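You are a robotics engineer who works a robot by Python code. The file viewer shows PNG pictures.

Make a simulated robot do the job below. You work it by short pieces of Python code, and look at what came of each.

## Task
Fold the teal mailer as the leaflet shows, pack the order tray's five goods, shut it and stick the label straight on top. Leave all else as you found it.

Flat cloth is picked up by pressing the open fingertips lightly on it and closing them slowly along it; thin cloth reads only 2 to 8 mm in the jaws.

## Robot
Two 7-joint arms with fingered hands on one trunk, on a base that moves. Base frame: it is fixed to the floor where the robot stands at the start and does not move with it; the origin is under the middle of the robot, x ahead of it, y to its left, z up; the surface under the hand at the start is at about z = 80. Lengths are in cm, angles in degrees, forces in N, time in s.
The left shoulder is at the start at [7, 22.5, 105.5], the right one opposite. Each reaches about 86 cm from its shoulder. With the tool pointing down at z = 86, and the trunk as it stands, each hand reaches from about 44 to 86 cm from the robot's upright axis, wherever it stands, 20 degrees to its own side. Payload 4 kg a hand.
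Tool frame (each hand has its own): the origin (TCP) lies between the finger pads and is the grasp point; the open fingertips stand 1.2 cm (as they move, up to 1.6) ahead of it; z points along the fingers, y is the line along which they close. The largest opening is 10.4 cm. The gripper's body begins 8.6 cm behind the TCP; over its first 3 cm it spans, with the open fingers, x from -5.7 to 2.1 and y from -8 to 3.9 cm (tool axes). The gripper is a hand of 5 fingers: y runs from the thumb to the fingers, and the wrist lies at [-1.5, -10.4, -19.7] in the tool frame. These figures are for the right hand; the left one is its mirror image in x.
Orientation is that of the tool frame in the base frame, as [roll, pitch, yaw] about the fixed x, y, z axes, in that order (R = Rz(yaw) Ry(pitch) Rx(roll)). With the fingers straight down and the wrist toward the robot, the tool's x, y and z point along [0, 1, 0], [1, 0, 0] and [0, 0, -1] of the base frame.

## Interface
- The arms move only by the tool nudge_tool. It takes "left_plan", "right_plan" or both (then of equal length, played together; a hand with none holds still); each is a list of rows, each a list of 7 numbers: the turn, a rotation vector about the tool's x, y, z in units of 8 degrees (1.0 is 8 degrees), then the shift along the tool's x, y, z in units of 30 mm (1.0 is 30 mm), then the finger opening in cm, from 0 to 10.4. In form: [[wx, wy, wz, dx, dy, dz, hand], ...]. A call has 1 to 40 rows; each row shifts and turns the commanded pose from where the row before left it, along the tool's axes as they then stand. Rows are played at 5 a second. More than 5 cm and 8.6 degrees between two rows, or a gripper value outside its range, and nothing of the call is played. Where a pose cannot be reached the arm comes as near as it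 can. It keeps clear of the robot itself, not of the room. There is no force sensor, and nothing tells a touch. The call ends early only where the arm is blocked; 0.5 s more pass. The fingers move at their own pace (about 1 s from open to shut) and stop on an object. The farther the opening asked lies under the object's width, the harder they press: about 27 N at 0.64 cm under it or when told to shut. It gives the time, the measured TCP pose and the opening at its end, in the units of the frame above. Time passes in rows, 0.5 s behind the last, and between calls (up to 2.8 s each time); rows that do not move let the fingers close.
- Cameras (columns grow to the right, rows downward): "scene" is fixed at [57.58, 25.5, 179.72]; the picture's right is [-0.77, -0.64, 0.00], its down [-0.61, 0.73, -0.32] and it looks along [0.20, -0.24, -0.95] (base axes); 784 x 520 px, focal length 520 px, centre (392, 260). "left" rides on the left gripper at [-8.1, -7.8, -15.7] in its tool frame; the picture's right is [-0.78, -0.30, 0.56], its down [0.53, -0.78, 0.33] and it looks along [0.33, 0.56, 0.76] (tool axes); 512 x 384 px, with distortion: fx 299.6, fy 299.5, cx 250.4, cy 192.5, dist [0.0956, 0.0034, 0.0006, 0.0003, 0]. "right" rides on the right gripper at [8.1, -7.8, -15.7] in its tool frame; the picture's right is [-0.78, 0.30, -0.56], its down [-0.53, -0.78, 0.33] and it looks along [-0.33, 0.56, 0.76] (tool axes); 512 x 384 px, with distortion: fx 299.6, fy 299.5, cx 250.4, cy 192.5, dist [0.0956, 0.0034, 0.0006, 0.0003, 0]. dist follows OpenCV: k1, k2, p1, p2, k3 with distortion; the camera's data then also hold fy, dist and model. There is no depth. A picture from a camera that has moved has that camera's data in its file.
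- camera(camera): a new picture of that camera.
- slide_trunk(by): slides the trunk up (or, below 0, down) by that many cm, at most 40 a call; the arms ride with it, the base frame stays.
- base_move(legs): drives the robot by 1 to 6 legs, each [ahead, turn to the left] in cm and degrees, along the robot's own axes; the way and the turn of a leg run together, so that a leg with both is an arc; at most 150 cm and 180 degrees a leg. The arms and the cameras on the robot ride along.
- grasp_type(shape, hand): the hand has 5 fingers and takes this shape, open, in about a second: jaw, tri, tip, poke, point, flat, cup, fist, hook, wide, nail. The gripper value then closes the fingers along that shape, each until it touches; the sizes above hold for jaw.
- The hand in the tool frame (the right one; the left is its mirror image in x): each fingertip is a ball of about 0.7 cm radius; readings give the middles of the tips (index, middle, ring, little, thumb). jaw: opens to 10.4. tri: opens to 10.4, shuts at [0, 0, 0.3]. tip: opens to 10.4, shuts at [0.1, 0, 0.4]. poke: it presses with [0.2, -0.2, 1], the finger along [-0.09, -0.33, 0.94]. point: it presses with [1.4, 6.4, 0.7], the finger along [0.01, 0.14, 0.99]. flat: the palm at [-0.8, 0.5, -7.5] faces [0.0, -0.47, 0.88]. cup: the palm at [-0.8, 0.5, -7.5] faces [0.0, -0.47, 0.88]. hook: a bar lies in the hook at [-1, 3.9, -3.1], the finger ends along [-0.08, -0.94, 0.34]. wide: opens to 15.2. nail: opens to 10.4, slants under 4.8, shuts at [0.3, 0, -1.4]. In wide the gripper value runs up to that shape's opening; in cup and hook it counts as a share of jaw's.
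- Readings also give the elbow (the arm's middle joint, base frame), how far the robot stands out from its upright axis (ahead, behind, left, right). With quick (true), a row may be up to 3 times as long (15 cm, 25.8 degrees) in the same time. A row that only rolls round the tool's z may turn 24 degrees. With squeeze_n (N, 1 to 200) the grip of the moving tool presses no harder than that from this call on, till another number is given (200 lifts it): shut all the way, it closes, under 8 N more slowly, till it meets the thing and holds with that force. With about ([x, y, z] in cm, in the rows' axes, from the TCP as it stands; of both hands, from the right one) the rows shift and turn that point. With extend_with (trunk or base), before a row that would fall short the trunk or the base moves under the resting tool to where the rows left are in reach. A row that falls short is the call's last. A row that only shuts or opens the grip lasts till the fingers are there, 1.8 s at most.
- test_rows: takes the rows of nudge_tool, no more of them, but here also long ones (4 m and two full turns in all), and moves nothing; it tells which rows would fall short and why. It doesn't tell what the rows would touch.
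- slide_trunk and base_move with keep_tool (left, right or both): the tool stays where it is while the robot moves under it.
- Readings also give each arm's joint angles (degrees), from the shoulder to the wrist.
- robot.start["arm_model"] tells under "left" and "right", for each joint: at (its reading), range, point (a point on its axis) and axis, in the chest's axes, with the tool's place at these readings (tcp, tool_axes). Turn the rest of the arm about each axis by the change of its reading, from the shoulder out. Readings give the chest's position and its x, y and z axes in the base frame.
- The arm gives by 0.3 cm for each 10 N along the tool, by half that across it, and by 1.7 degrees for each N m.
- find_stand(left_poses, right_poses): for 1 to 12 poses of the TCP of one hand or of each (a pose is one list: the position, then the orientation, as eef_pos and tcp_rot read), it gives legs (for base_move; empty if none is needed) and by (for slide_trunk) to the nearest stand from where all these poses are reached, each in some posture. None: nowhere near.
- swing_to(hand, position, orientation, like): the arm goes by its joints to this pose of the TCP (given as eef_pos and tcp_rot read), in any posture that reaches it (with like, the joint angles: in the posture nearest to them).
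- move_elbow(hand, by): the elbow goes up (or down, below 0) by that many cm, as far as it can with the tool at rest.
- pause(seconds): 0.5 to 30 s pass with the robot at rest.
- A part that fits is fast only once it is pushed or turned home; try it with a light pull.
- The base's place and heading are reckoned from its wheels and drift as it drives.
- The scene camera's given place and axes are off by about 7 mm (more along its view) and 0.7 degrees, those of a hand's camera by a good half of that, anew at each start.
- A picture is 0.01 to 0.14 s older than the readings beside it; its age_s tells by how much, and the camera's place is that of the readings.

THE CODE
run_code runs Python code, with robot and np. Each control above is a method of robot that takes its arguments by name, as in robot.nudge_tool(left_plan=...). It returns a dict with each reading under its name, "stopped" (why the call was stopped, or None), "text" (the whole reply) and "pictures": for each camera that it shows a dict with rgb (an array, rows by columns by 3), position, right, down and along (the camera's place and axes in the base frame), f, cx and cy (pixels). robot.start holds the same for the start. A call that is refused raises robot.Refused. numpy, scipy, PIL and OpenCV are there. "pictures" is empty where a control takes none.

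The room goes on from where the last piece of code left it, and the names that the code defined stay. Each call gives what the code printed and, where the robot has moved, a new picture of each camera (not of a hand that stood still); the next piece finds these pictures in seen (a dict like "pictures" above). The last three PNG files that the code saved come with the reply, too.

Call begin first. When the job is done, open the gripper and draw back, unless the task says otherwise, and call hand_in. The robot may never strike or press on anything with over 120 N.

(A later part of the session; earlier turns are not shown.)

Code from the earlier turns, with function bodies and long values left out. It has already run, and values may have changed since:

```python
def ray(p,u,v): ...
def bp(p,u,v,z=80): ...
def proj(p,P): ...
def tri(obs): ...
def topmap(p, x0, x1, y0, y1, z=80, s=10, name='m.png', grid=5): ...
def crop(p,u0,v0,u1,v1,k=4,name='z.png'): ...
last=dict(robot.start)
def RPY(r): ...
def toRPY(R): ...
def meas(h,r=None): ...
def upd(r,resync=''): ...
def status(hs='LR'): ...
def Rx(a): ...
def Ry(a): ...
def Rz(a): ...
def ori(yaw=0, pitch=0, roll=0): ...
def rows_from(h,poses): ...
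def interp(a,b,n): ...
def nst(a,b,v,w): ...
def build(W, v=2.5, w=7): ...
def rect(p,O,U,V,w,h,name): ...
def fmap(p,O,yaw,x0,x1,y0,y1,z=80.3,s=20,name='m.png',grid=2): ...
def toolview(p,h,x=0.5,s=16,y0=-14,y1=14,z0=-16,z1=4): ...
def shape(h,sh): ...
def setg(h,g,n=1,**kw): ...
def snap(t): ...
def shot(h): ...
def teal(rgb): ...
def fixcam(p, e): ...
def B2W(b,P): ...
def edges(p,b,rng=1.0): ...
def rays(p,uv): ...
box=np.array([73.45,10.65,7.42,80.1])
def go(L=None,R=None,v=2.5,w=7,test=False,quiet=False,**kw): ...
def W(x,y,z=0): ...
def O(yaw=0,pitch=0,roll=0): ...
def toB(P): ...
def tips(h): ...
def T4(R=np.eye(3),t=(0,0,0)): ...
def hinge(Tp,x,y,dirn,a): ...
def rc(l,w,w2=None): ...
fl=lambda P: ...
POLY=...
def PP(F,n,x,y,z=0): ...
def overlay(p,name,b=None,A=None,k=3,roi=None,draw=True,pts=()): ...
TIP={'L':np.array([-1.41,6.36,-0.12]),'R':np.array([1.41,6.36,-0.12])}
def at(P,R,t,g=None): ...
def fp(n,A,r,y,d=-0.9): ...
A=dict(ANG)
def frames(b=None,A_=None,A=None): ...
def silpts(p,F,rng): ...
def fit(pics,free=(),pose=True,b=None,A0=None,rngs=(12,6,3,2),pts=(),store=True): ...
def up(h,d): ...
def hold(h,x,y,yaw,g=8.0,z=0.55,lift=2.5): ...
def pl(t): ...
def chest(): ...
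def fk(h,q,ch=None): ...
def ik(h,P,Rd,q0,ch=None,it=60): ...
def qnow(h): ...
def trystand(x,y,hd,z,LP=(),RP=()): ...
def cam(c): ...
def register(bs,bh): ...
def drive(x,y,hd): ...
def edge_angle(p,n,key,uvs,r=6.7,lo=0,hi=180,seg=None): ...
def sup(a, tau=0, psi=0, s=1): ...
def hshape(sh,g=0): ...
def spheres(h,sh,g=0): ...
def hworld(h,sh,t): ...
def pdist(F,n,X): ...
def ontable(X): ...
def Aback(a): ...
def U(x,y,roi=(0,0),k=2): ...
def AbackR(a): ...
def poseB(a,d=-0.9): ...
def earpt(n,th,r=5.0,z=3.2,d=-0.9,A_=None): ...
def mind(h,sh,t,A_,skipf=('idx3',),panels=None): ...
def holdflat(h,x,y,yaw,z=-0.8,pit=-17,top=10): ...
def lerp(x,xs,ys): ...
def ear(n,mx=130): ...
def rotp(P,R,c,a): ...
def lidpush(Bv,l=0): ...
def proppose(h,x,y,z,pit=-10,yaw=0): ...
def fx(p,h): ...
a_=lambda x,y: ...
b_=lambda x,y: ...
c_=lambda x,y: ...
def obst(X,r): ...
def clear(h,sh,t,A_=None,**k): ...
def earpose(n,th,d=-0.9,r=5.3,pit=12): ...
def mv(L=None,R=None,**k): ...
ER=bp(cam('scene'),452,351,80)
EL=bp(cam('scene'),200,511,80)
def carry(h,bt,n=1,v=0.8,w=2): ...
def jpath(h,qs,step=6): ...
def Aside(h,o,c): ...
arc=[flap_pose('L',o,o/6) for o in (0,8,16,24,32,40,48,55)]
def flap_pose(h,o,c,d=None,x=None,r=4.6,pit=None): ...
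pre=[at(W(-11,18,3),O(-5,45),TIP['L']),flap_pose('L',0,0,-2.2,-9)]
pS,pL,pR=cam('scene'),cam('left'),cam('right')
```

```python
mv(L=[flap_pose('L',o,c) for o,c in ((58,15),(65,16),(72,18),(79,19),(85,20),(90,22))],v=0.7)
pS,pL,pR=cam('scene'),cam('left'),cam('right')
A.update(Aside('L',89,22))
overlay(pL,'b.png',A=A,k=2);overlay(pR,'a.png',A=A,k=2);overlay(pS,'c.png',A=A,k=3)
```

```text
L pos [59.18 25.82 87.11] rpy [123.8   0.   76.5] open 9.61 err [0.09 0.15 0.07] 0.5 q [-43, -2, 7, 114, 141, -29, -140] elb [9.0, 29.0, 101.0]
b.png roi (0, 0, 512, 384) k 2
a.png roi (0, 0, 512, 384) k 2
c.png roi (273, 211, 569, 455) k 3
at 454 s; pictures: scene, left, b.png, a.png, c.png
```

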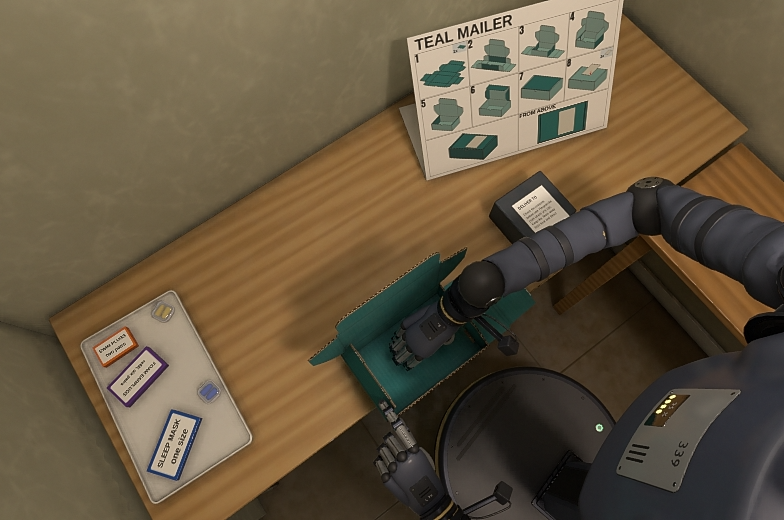

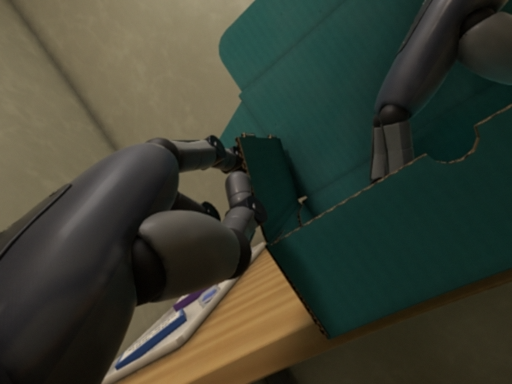

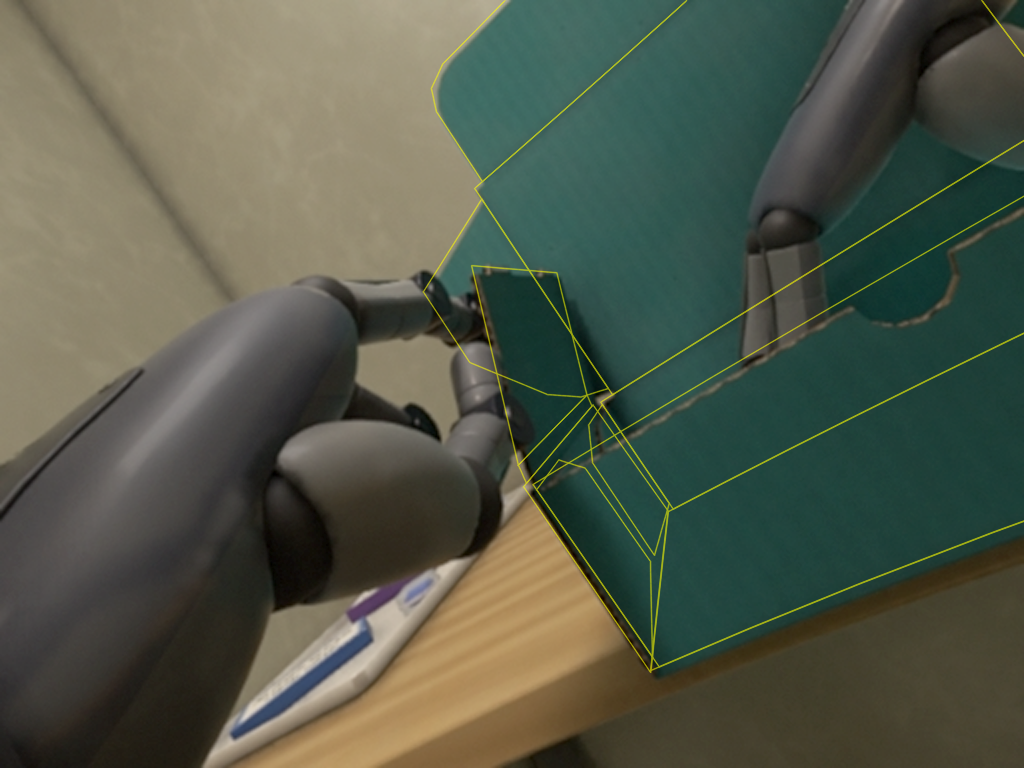

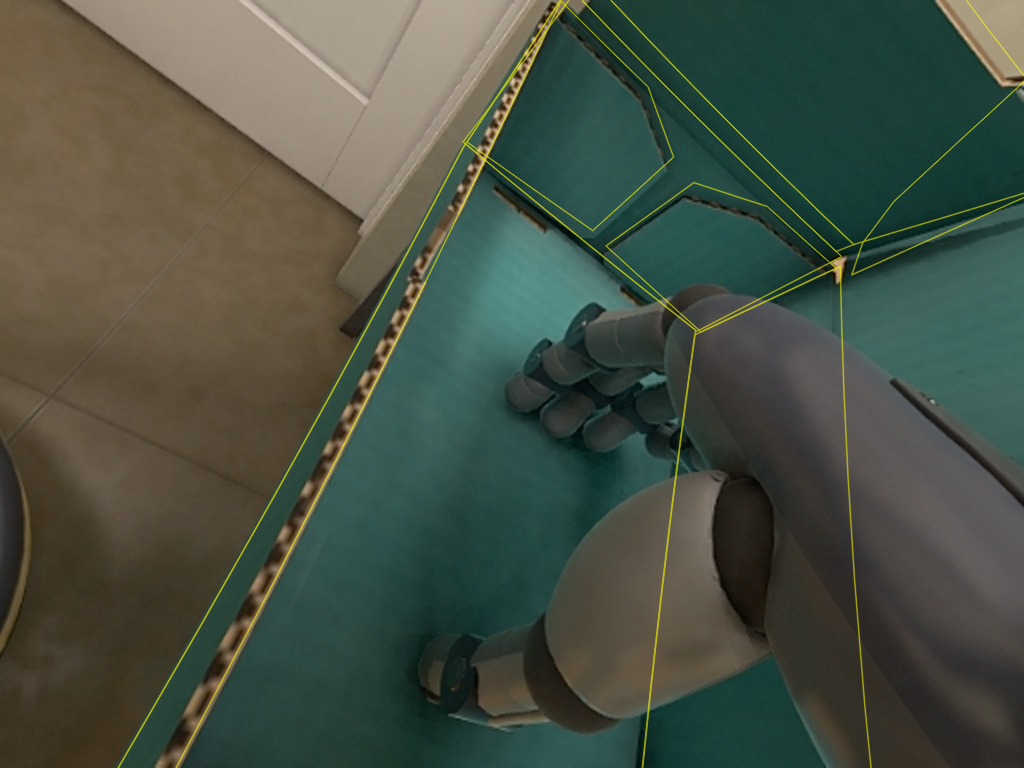

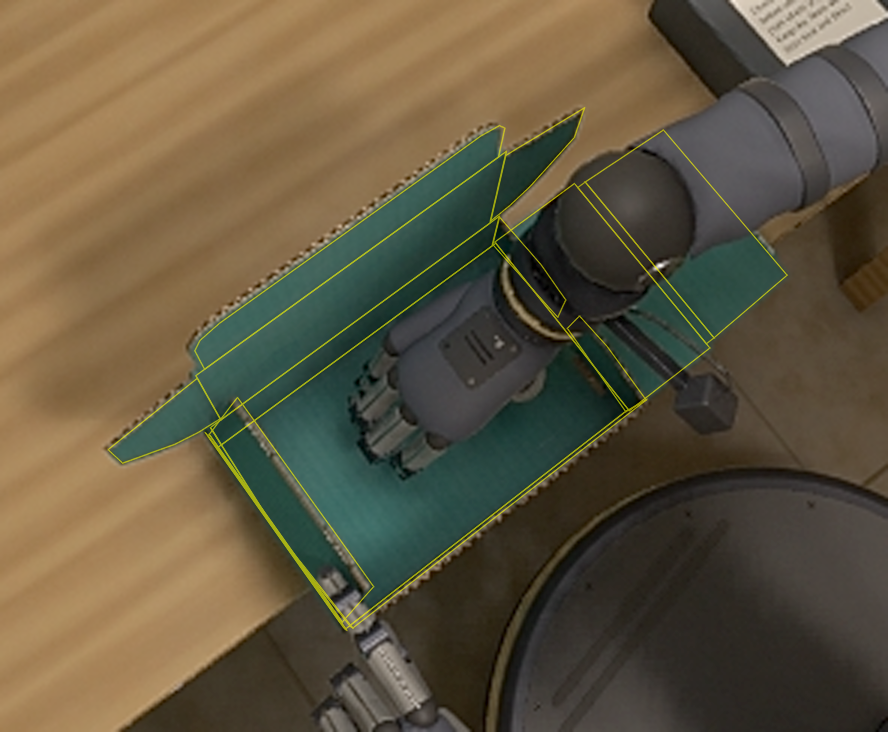

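```python
import inspect
print(A); print(box)
status()
```

```text
{'F': 87, 'B': np.float64(88.60831192250464), 'lid': np.float64(-0.02366887395170927), 'tuck': 0, 'eFL': 87, 'eFR': 87, 'eBL': 87, 'eBR': 87, 'wL': np.float64(-1.3095158104723326), 'wR': 0, 'oL': 89, 'oR': 0, 'rL': 11.440000000000001, 'rR': 0, 'iL': 10.559999999999999, 'iR': 0}
[ 64.13  12.46 -13.94  80.25]
L pos [59.18 25.82 87.11] rpy [123.8   0.   76.5] open 9.61 err [0.09 0.15 0.07] 0.5 q [-43, -2, 7, 114, 141, -29, -140] elb [9.0, 29.0, 101.0]
R pos [62.77 10.34 81.35] rpy [-179.9    0.1  164.1] open 7.72 err [-0.2   0.19  0.6 ] 0.2 q [36, 25, -71, 101, 48, -54, -10] elb [48.0, -28.0, 102.0]
at 454 s; pictures: none, as the robot has not moved
```

```python
ps=cam('scene'); pl=cam('left'); pr=cam('right')
from PIL import Image
Image.fromarray(ps['rgb']).resize((1568,1040),Image.LANCZOS).save('s.png')
Image.fromarray(pl['rgb']).resize((1024,768),Image.LANCZOS).save('l.png')
Image.fromarray(pr['rgb']).resize((1024,768),Image.LANCZOS).save('r.png')
```

```text
at 454 s; pictures: s.png, l.png, r.png
```

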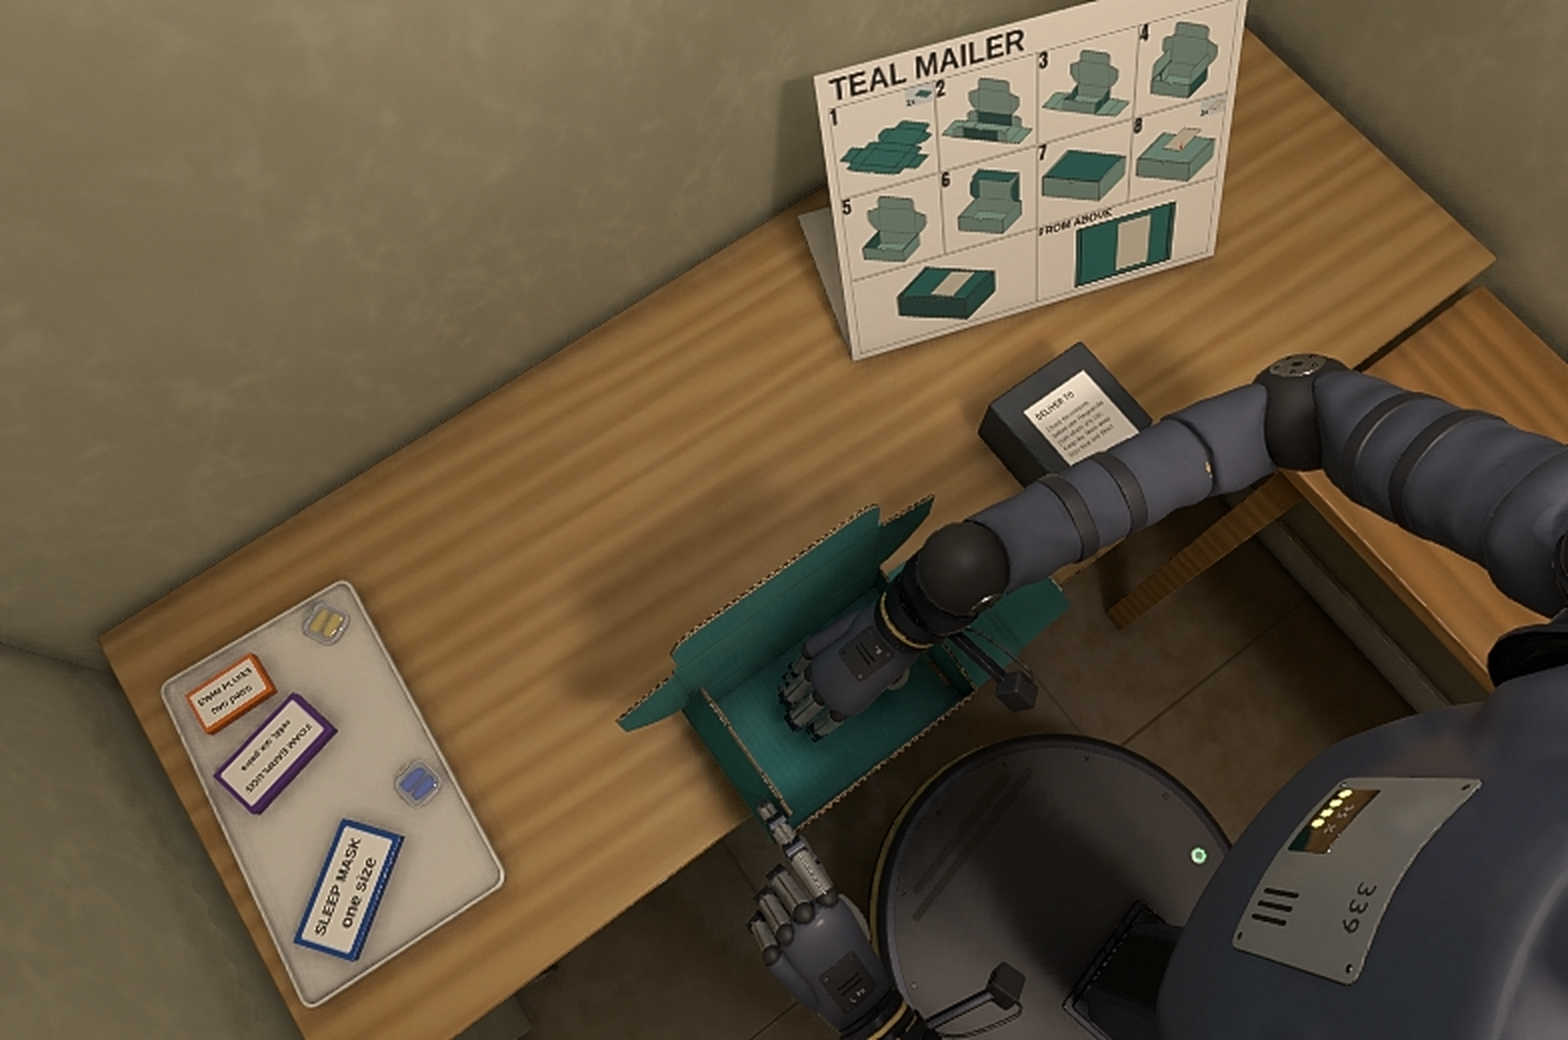

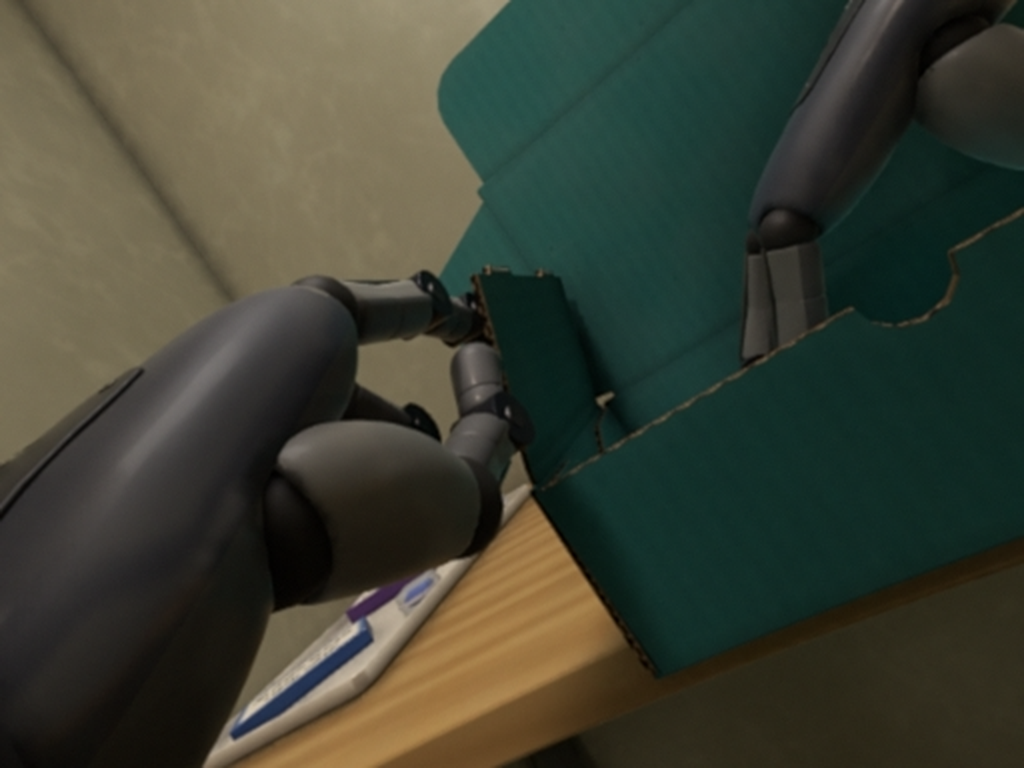

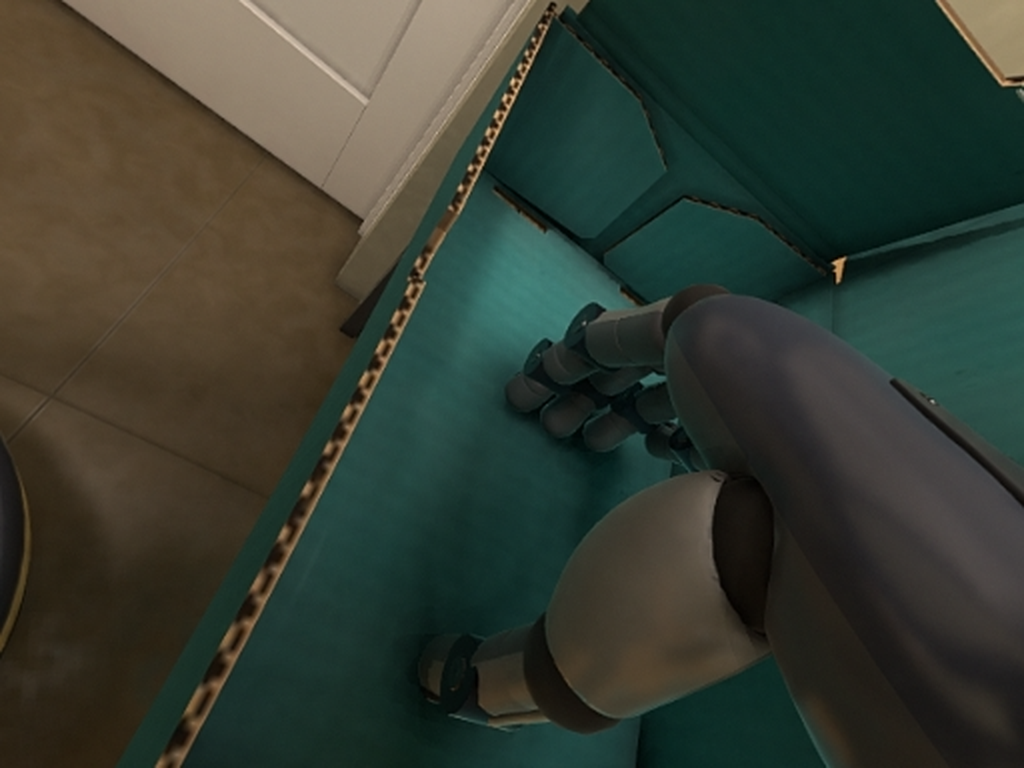

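```python
tR=(meas('R')[0],meas('R')[1],8.0)
for c in (22,40,60,75,90,100,110):
    t=flap_pose('L',90,c); Ac=Aside('L',90,c)
    print(c,'L',mind('L','point',t,Ac),'R',mind('R','jaw',tR,Ac,skipf=(),panels=['iL']), toB(t[0]), toB(PP(frames(A=Ac),'iL',7,0,0)))
print(last['left_fingertips'])
print(POLY)
```

```text
22 L (np.float64(0.3), 'iL:idx2') R (np.float64(7.2), 'iL:mid1') [-8.08 11.6   6.79] [ 0.    8.5  13.93]
40 L (np.float64(0.5), 'iL:idx2') R (np.float64(5.8), 'iL:mid1') [-8.08 10.12  6.26] [ 0.    6.52 12.77]
60 L (np.float64(0.7), 'iL:idx2') R (np.float64(3.5), 'iL:mid1') [-8.08  8.75  5.18] [-0.    4.85 10.86]
75 L (np.float64(0.8), 'iL:idx2') R (np.float64(2.1), 'iL:mid1') [-8.08  8.    4.11] [0.   4.08 9.12]
90 L (np.float64(0.5), 'F:th2') R (np.float64(0.9), 'iL:mid1') [-8.08  7.55  2.89] [0.   3.78 7.24]
100 L (np.float64(0.5), 'F:th2') R (np.float64(0.5), 'iL:mid1') [-8.08  7.42  2.04] [-0.    3.84  5.98]
110 L (np.float64(-0.0), 'F:idx2') R (np.float64(0.1), 'iL:mid1') [-8.08  7.44  1.17] [0.   4.13 4.76]
[[-1.37, 6.19, -0.01], [0.89, -0.65, -5.68], [2.51, -1.0, -6.21], [3.65, -1.01, -6.71], [-1.7, 3.1, -2.74]]
{'floor': [(-6.85, -11.25), (6.85, -11.25), (6.85, 11.25), (-6.85, 11.25)], 'F': [(0, -10.95), (6.75, -10.95), (6.75, 10.95), (0, 10.95)], 'B': [(0, -10.95), (6.7, -10.95), (6.7, 10.95), (0, 10.95)], 'lid': [(0, -10.2), (13.4, -10.2), (13.4, 10.2), (0, 10.2)], 'tuck': [(0, -9.65), (4.5, -9.65), (5.6, -9.2), (6.1, -8), (6.1, 8), (5.6, 9.2), (4.5, 9.65), (0, 9.65)], 'eFL': [(0, 0.35), (6.4, 0.35), (6.4, 5.0), (3.9, 6.3), (0, 6.55)], 'eFR': [(0, -0.35), (6.4, -0.35), (6.4, -5.0), (3.9, -6.3), (0, -6.55)], 'eBL': [(0, -0.35), (6.4, -0.35), (6.4, -5.0), (3.9, -6.3), (0, -6.55)], 'eBR': [(0, 0.35), (6.4, 0.35), (6.4, 5.0), (3.9, 6.3), (0, 6.55)], 'wL':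 [(0, -0.4), (1.5, -0.8), (3, -1.9), (5.85, -5.9), (5.85, -10.8), (0, -12.7)], 'wR': [(0, 0.4), (1.5, 0.8), (3, 1.9), (5.85, 5.9), (5.85, 10.8), (0, 12.7)], 'oL': [(0, -6.95), (6.8, -6.95), (6.8, 6.95), (0, 6.95)], 'rL': [(0, -6.6), (0.65, -6.6), (0.65, 6.6), (0, 6.6)], 'iL': [(0, -6.6), (6.6, -6.3), (6.6, 6.3), (0, 6.6)], 'oR': [(0, -6.95), (6.8, -6.95), (6.8, 6.95), (0, 6.95)], 'rR': [(0, -6.6), (0.65, -6.6), (0.65, 6.6), (0, 6.6)], 'iR': [(0, -6.6), (6.6, -6.3), (6.6, 6.3), (0, 6.6)]}
at 454 s; pictures: none, as the robot has not moved
```

```python
mv(L=[flap_pose('L',90,c) for c in (30,40,50,60)],v=0.8)
A.update(Aside('L',90,60))
ps=cam('scene'); pl=cam('left'); pr=cam('right')
overlay(ps,'s.png',A=A,k=4); overlay(pl,'l.png',A=A,k=2); overlay(pr,'r.png',A=A,k=2)
```

```text
L pos [58.44 22.9  85.3 ] rpy [123.7   0.1  76.5] open 0.0 err [ 0.04 -0.   -0.13] 0.5 q [-44, -1, 1, 111, 151, -29, -154] elb [10.0, 29.0, 101.0]
s.png roi (273, 211, 569, 455) k 4
l.png roi (0, 0, 512, 384) k 2
r.png roi (0, 0, 512, 384) k 2
at 456 s; pictures: scene, left, s.png, l.png, r.png
```

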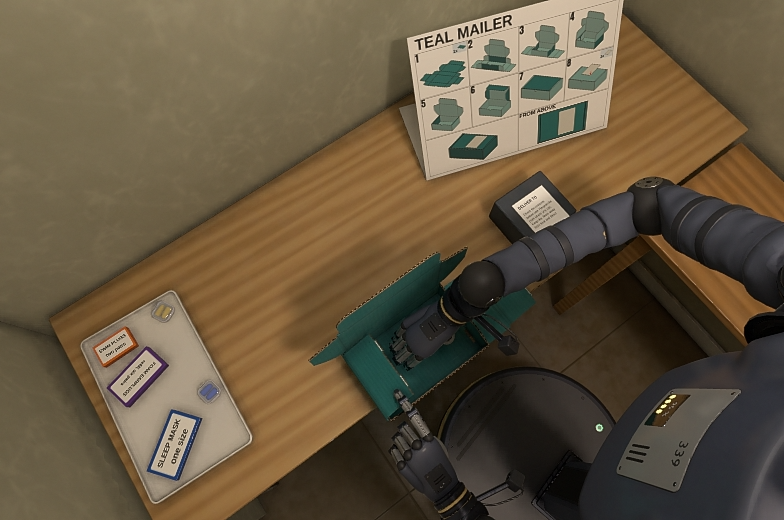

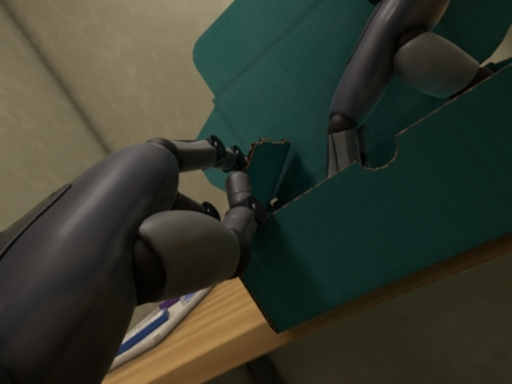

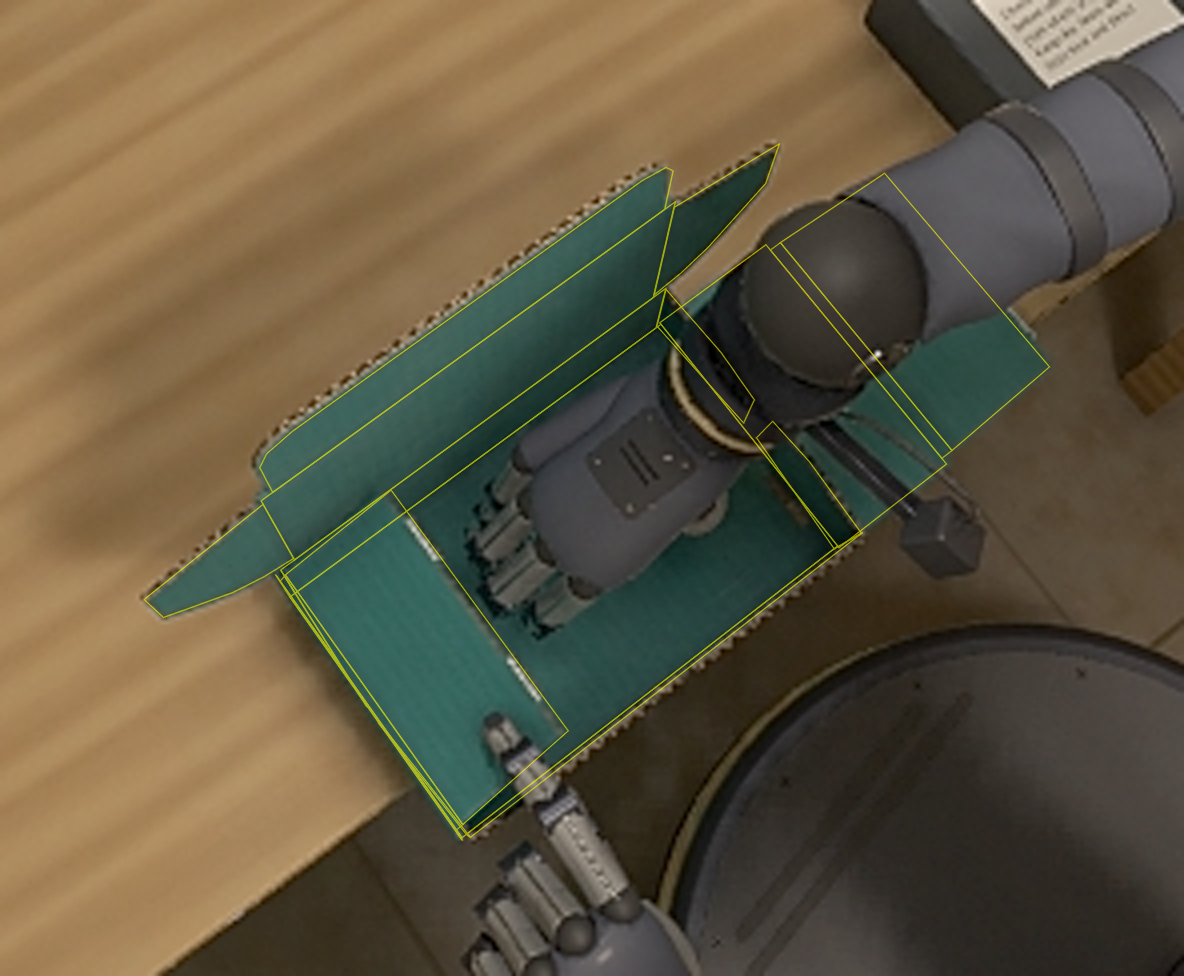

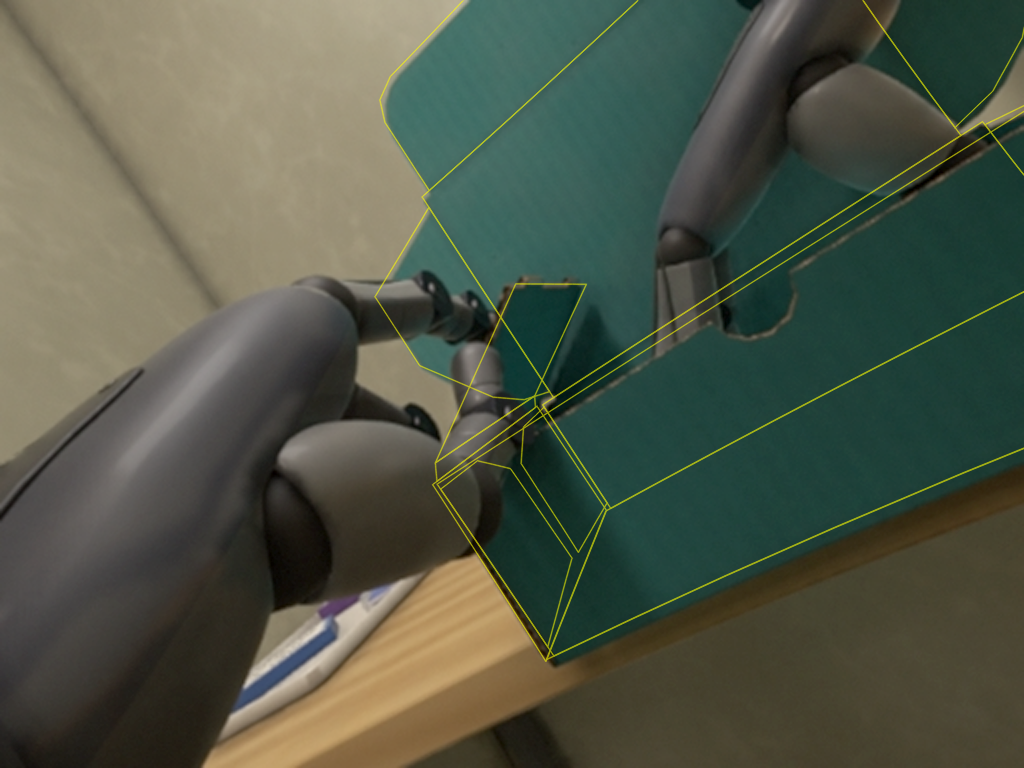

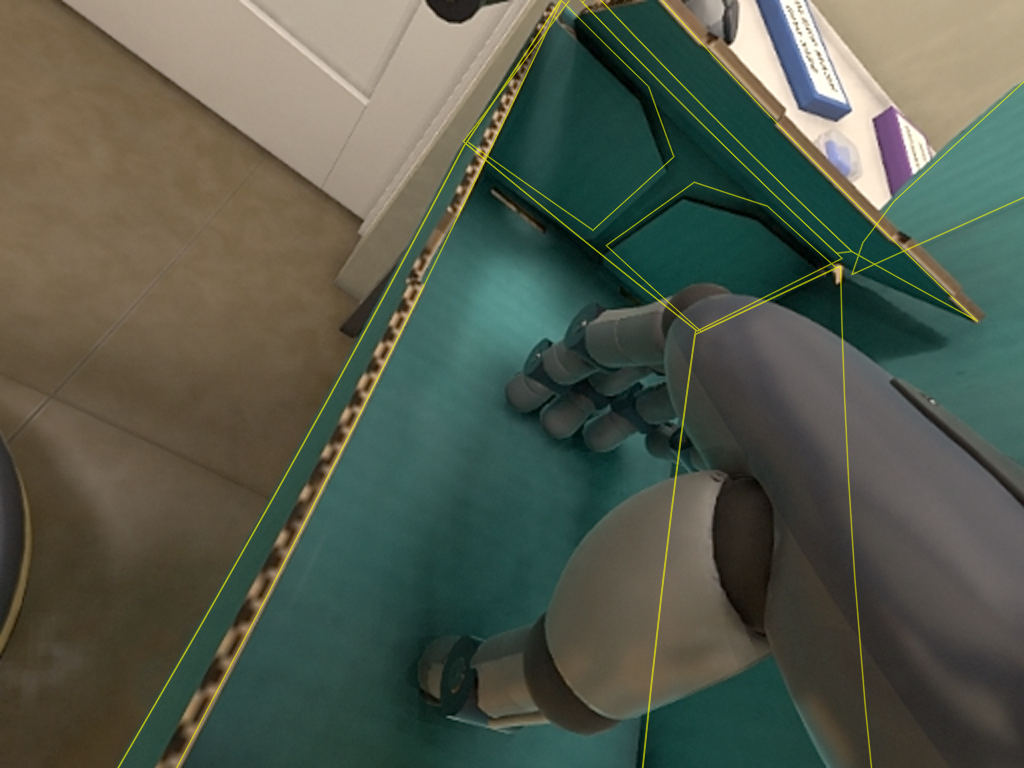

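```python
fit([ps,pl,pr],free=('F','B','lid'),pose=False)
mv(L=[flap_pose('L',90,c) for c in (70,80,90)],v=0.8)
A.update(Aside('L',90,90))
ps=cam('scene'); pl=cam('left'); pr=cam('right')
overlay(ps,'s.png',A=A,k=4); overlay(pl,'l.png',A=A,k=2,draw=False); overlay(pr,'r.png',A=A,k=2,draw=False)
```

```text
box [ 64.13  12.46 -13.94  80.25] {'F': np.float64(87.8), 'B': np.float64(88.7), 'lid': np.float64(-0.3)} rms 0.53 {'floor': 24, 'F': 44, 'tuck': 15, 'eFR': 4, 'eBL': 2, 'eBR': 1, 'wL': 15, 'wR': 12, 'oL': 11, 'oR': 5, 'iR': 5, 'eFL': 1, 'iL': 9}
L pos [58.21 21.72 83.23] rpy [123.5   0.1  76.5] open 0.0 err [ 0.1  -0.01  0.09] 0.7 q [-42, -2, -1, 106, 154, -32, -159] elb [10.0, 29.0, 101.0]
s.png roi (273, 211, 569, 455) k 4
l.png roi (0, 0, 512, 384) k 2
r.png roi (0, 0, 512, 384) k 2
at 458 s; pictures: scene, left, s.png, l.png, r.png
```

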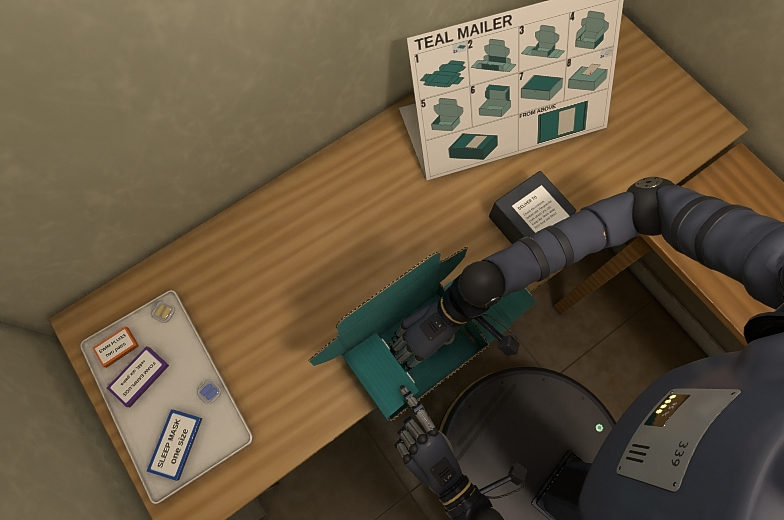

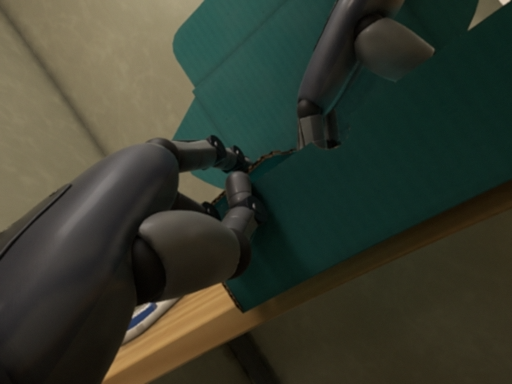

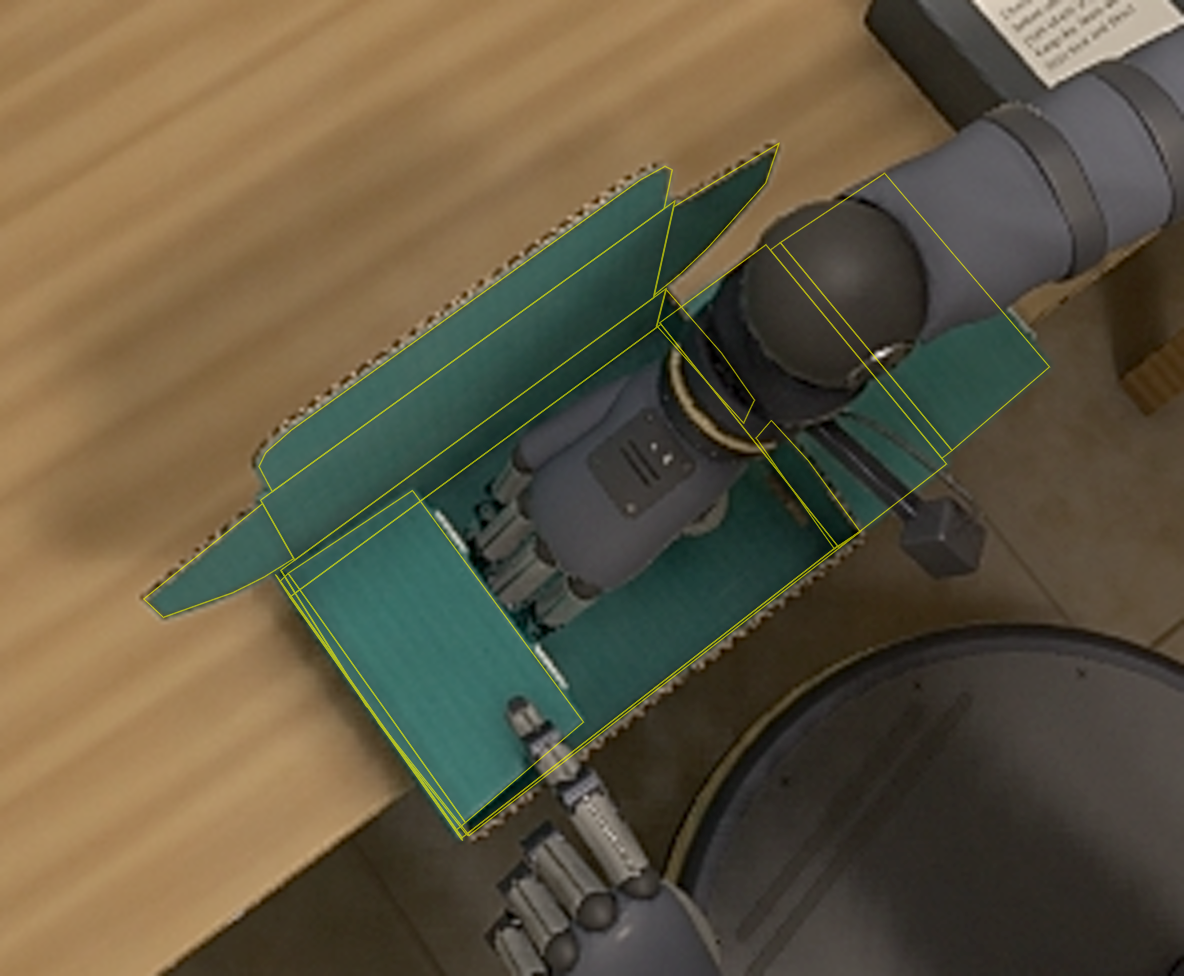

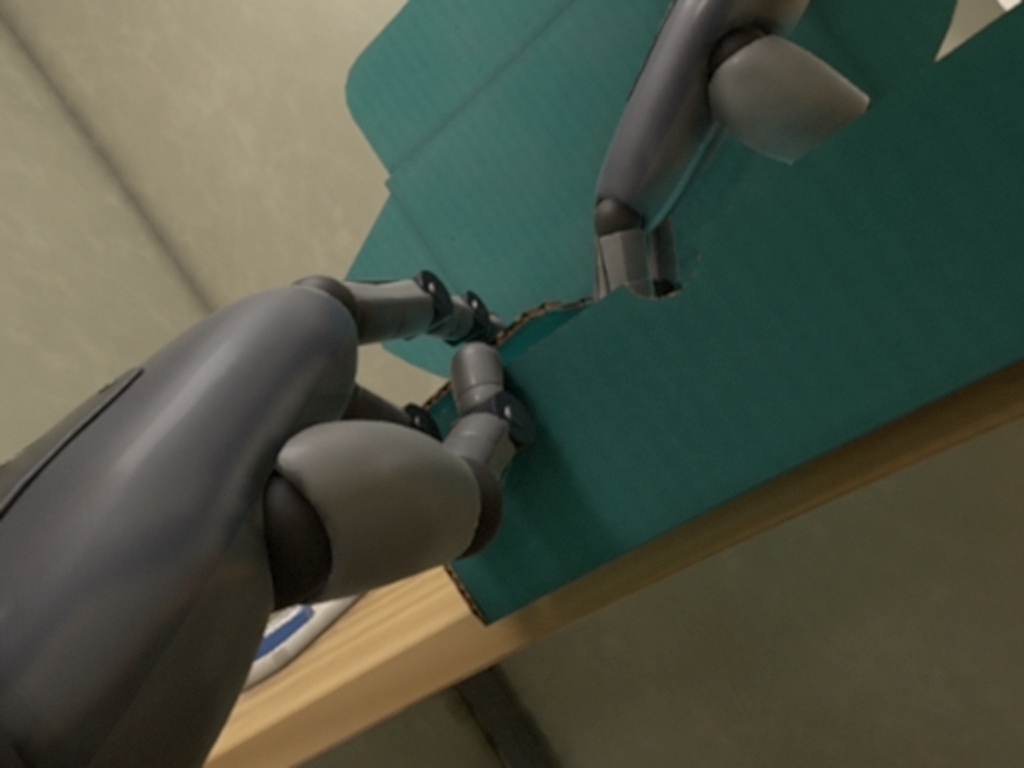

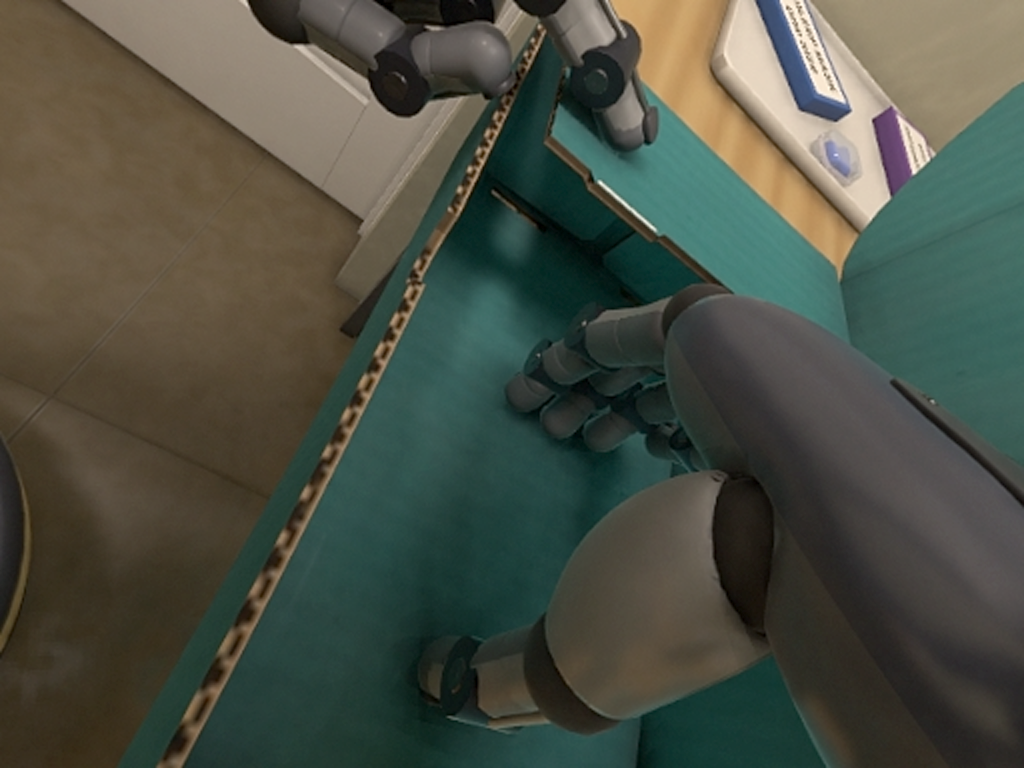

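```python
path=[flap_pose('L',o,c,d=-0.9,pit=56) for o,c in ((88,78),(82,66),(74,56),(64,46),(54,36),(46,28))]
mv(L=path,v=0.9)
ps=cam('scene'); pl=cam('left'); pr=cam('right')
A.update(Aside('L',55,38))
fit([ps,pl,pr],free=('F','B','oL','rL','iL'))
overlay(ps,'s.png',A=A,k=4); overlay(pl,'l.png',A=A,k=2); overlay(pr,'r.png',A=A,k=2)
```

```text
L pos [61.06 33.68 84.54] rpy [123.7  -0.1  76.3] open 0.0 err [-0.    0.06 -0.09] 0.4 q [-38, 7, 13, 105, 148, -34, -137] elb [12.0, 35.0, 100.0]
box [ 64.02  12.34 -13.9   80.25] {'F': np.float64(88.5), 'B': np.float64(88.5), 'oL': np.float64(62.3), 'rL': np.float64(28.6), 'iL': np.float64(0.3)} rms 0.37 {'floor': 27, 'F': 49, 'B': 4, 'tuck': 13, 'eFR': 4, 'eBL': 8, 'wL': 15, 'wR': 12, 'oL': 22, 'rL': 20, 'iL': 21, 'oR': 5, 'iR': 5, 'eFL': 2}
s.png roi (274, 210, 570, 466) k 4
l.png roi (0, 0, 512, 384) k 2
r.png roi (0, 0, 512, 384) k 2
at 462 s; pictures: scene, left, s.png, l.png, r.png
```

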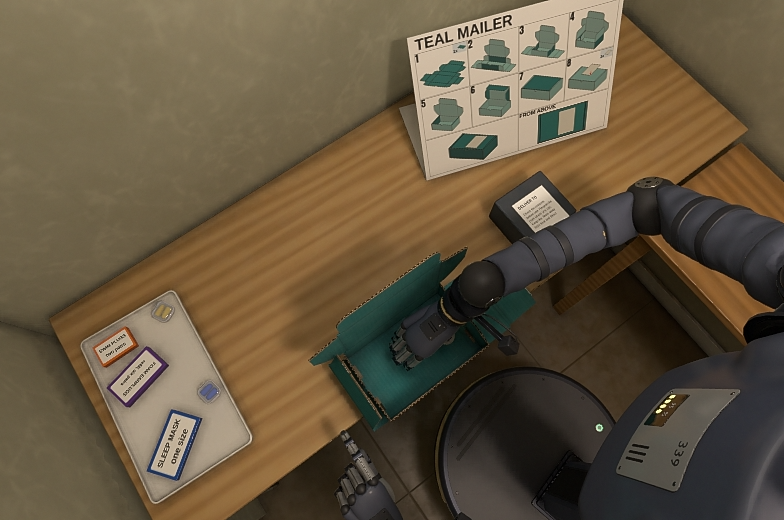

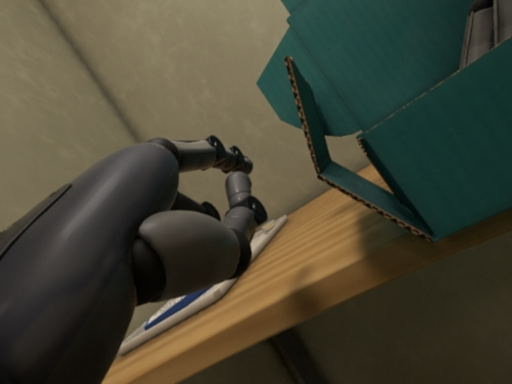

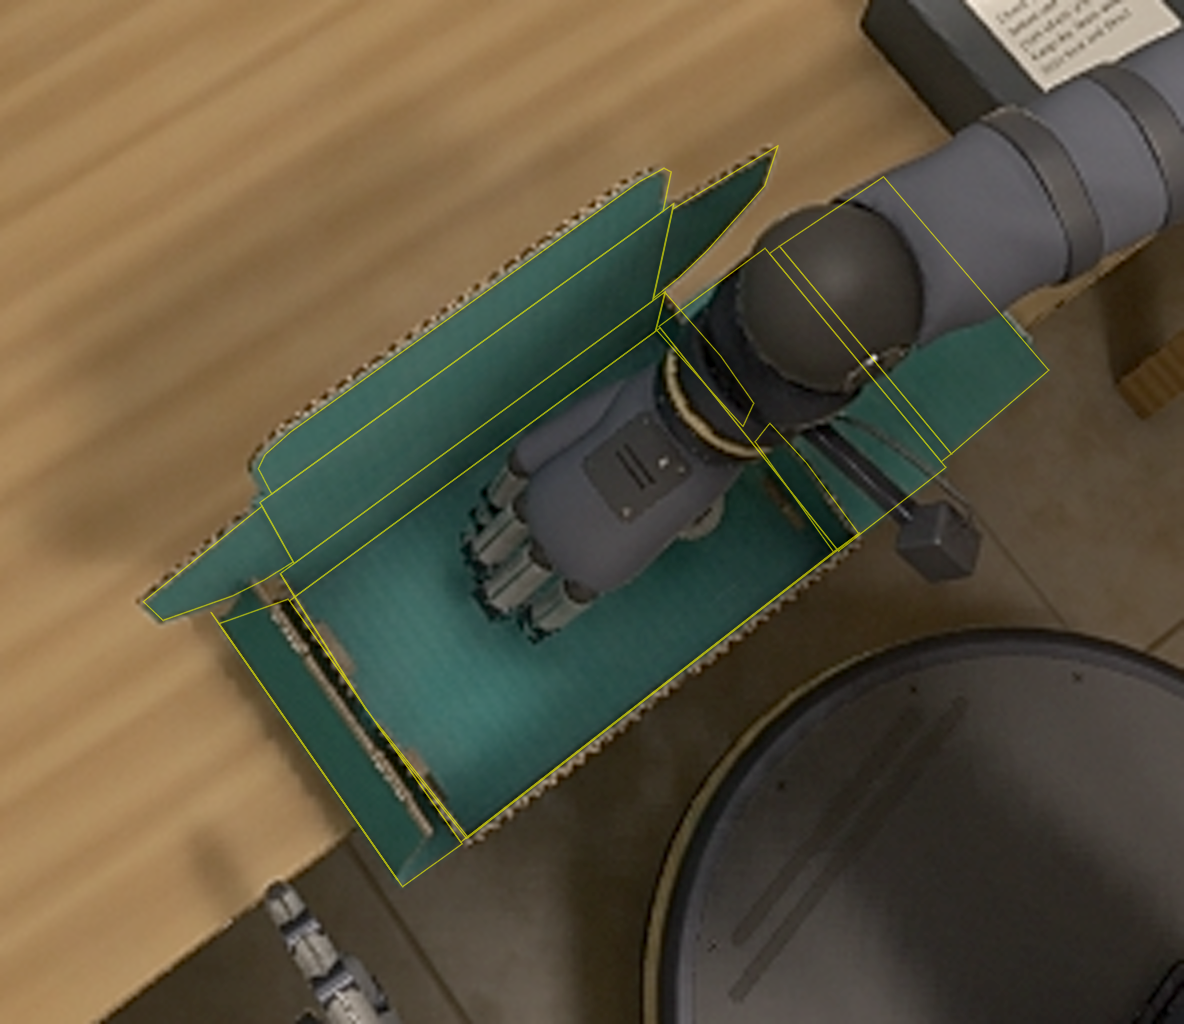

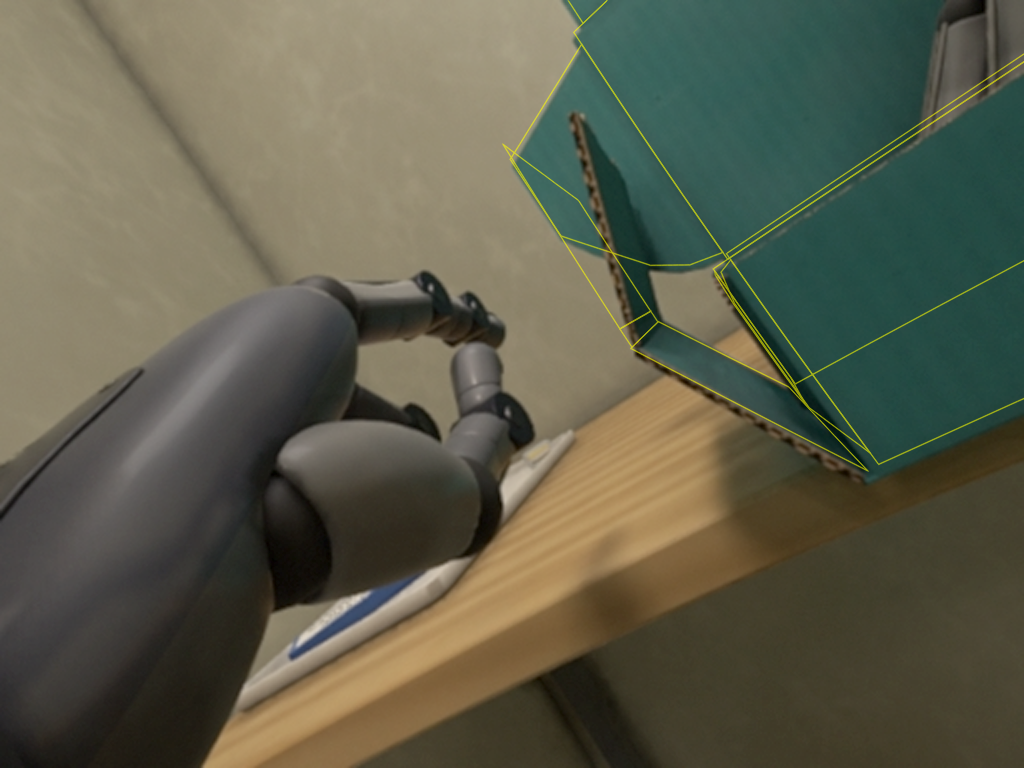

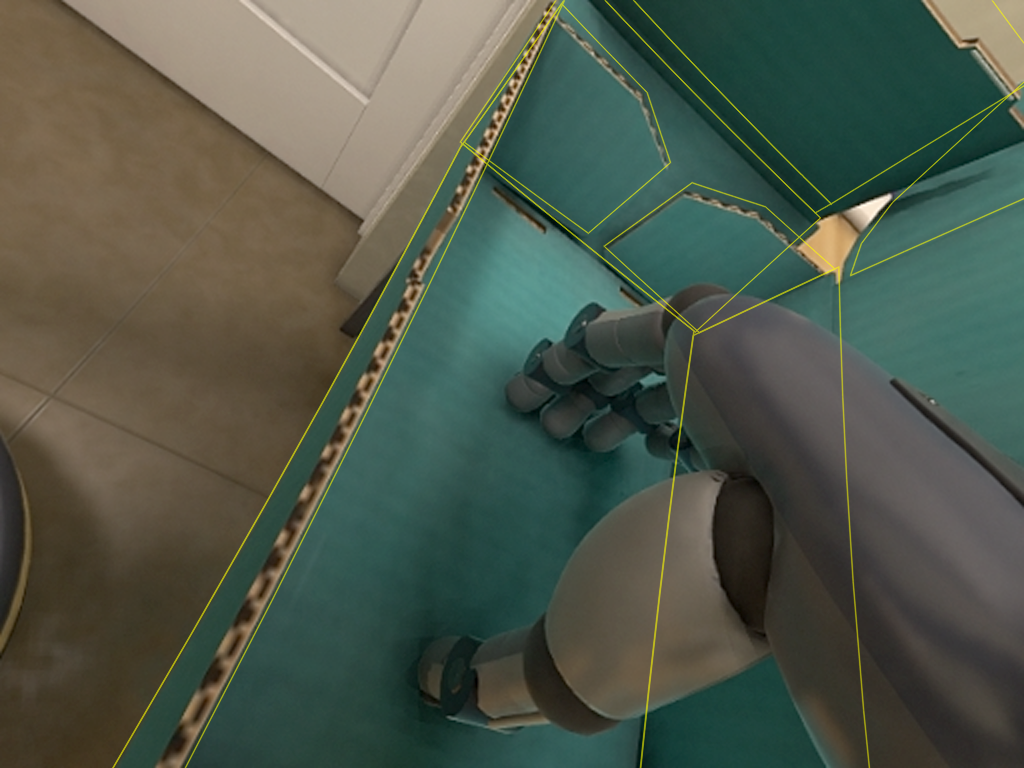

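```python
A.update(Aside('L',62,48))
fit([ps,pl,pr],free=('F','oL','iL'),pts=[(pl,'iL',(6.6,6.3,-0.1),(575/2,115/2))]*3,rngs=(3,2))
A90=Aside('R',90,90)
res=[]
for yaw in (-88,-75,-60,-45,-30):
  for g in (8,6,4):
    best=None
    for x in (-1.5,-0.5,0.5,1.5):
      for y in (-1,0,1,2,3,4):
        t=(W(x,y,1.2),O(yaw,0),g)
        m=mind('L','jaw',t,A90,skipf=(),panels=['F','B','lid','iL','oL','iR','eFL','eBL','wL'])
        if best is None or m[0]>best[0][0]: best=(m,x,y)
    print(yaw,g,best)
```

```text
box [ 64.01  12.3  -13.93  80.25] {'F': np.float64(88.5), 'oL': np.float64(61.8), 'iL': np.float64(26.5)} rms 0.82 {'floor': 27, 'F': 49, 'B': 4, 'tuck': 13, 'eFR': 4, 'eBL': 8, 'wL': 13, 'wR': 10, 'oL': 22, 'rL': 21, 'iL': 11, 'oR': 4, 'iR': 6, 'eFL': 2}
-88 8 ((np.float64(0.6), 'iR:mid1'), -1.5, 2)
-88 6 ((np.float64(0.9), 'iR:mid1'), -1.5, 2)
-88 4 ((np.float64(0.9), 'iL:flange'), -1.5, 2)
-75 8 ((np.float64(0.8), 'iL:flange'), -1.5, 2)
-75 6 ((np.float64(0.8), 'iL:flange'), -1.5, 2)
-75 4 ((np.float64(0.8), 'iL:flange'), -1.5, 2)
-60 8 ((np.float64(1.0), 'iL:flange'), -1.5, 2)
-60 6 ((np.float64(1.0), 'iL:flange'), -1.5, 2)
-60 4 ((np.float64(1.0), 'iL:flange'), -1.5, 2)
-45 8 ((np.float64(1.2), 'F:th1'), -1.5, 2)
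-45 6 ((np.float64(1.2), 'F:th1'), -1.5, 2)
-45 4 ((np.float64(1.4), 'F:th1'), -1.5, 2)
-30 8 ((np.float64(0.5), 'iR:idx1'), -1.5, 0)
-30 6 ((np.float64(1.0), 'B:lit2'), -0.5, 1)
-30 4 ((np.float64(1.6), 'B:ring1'), -0.5, 1)
at 462 s; pictures: none, as the robot has not moved
```

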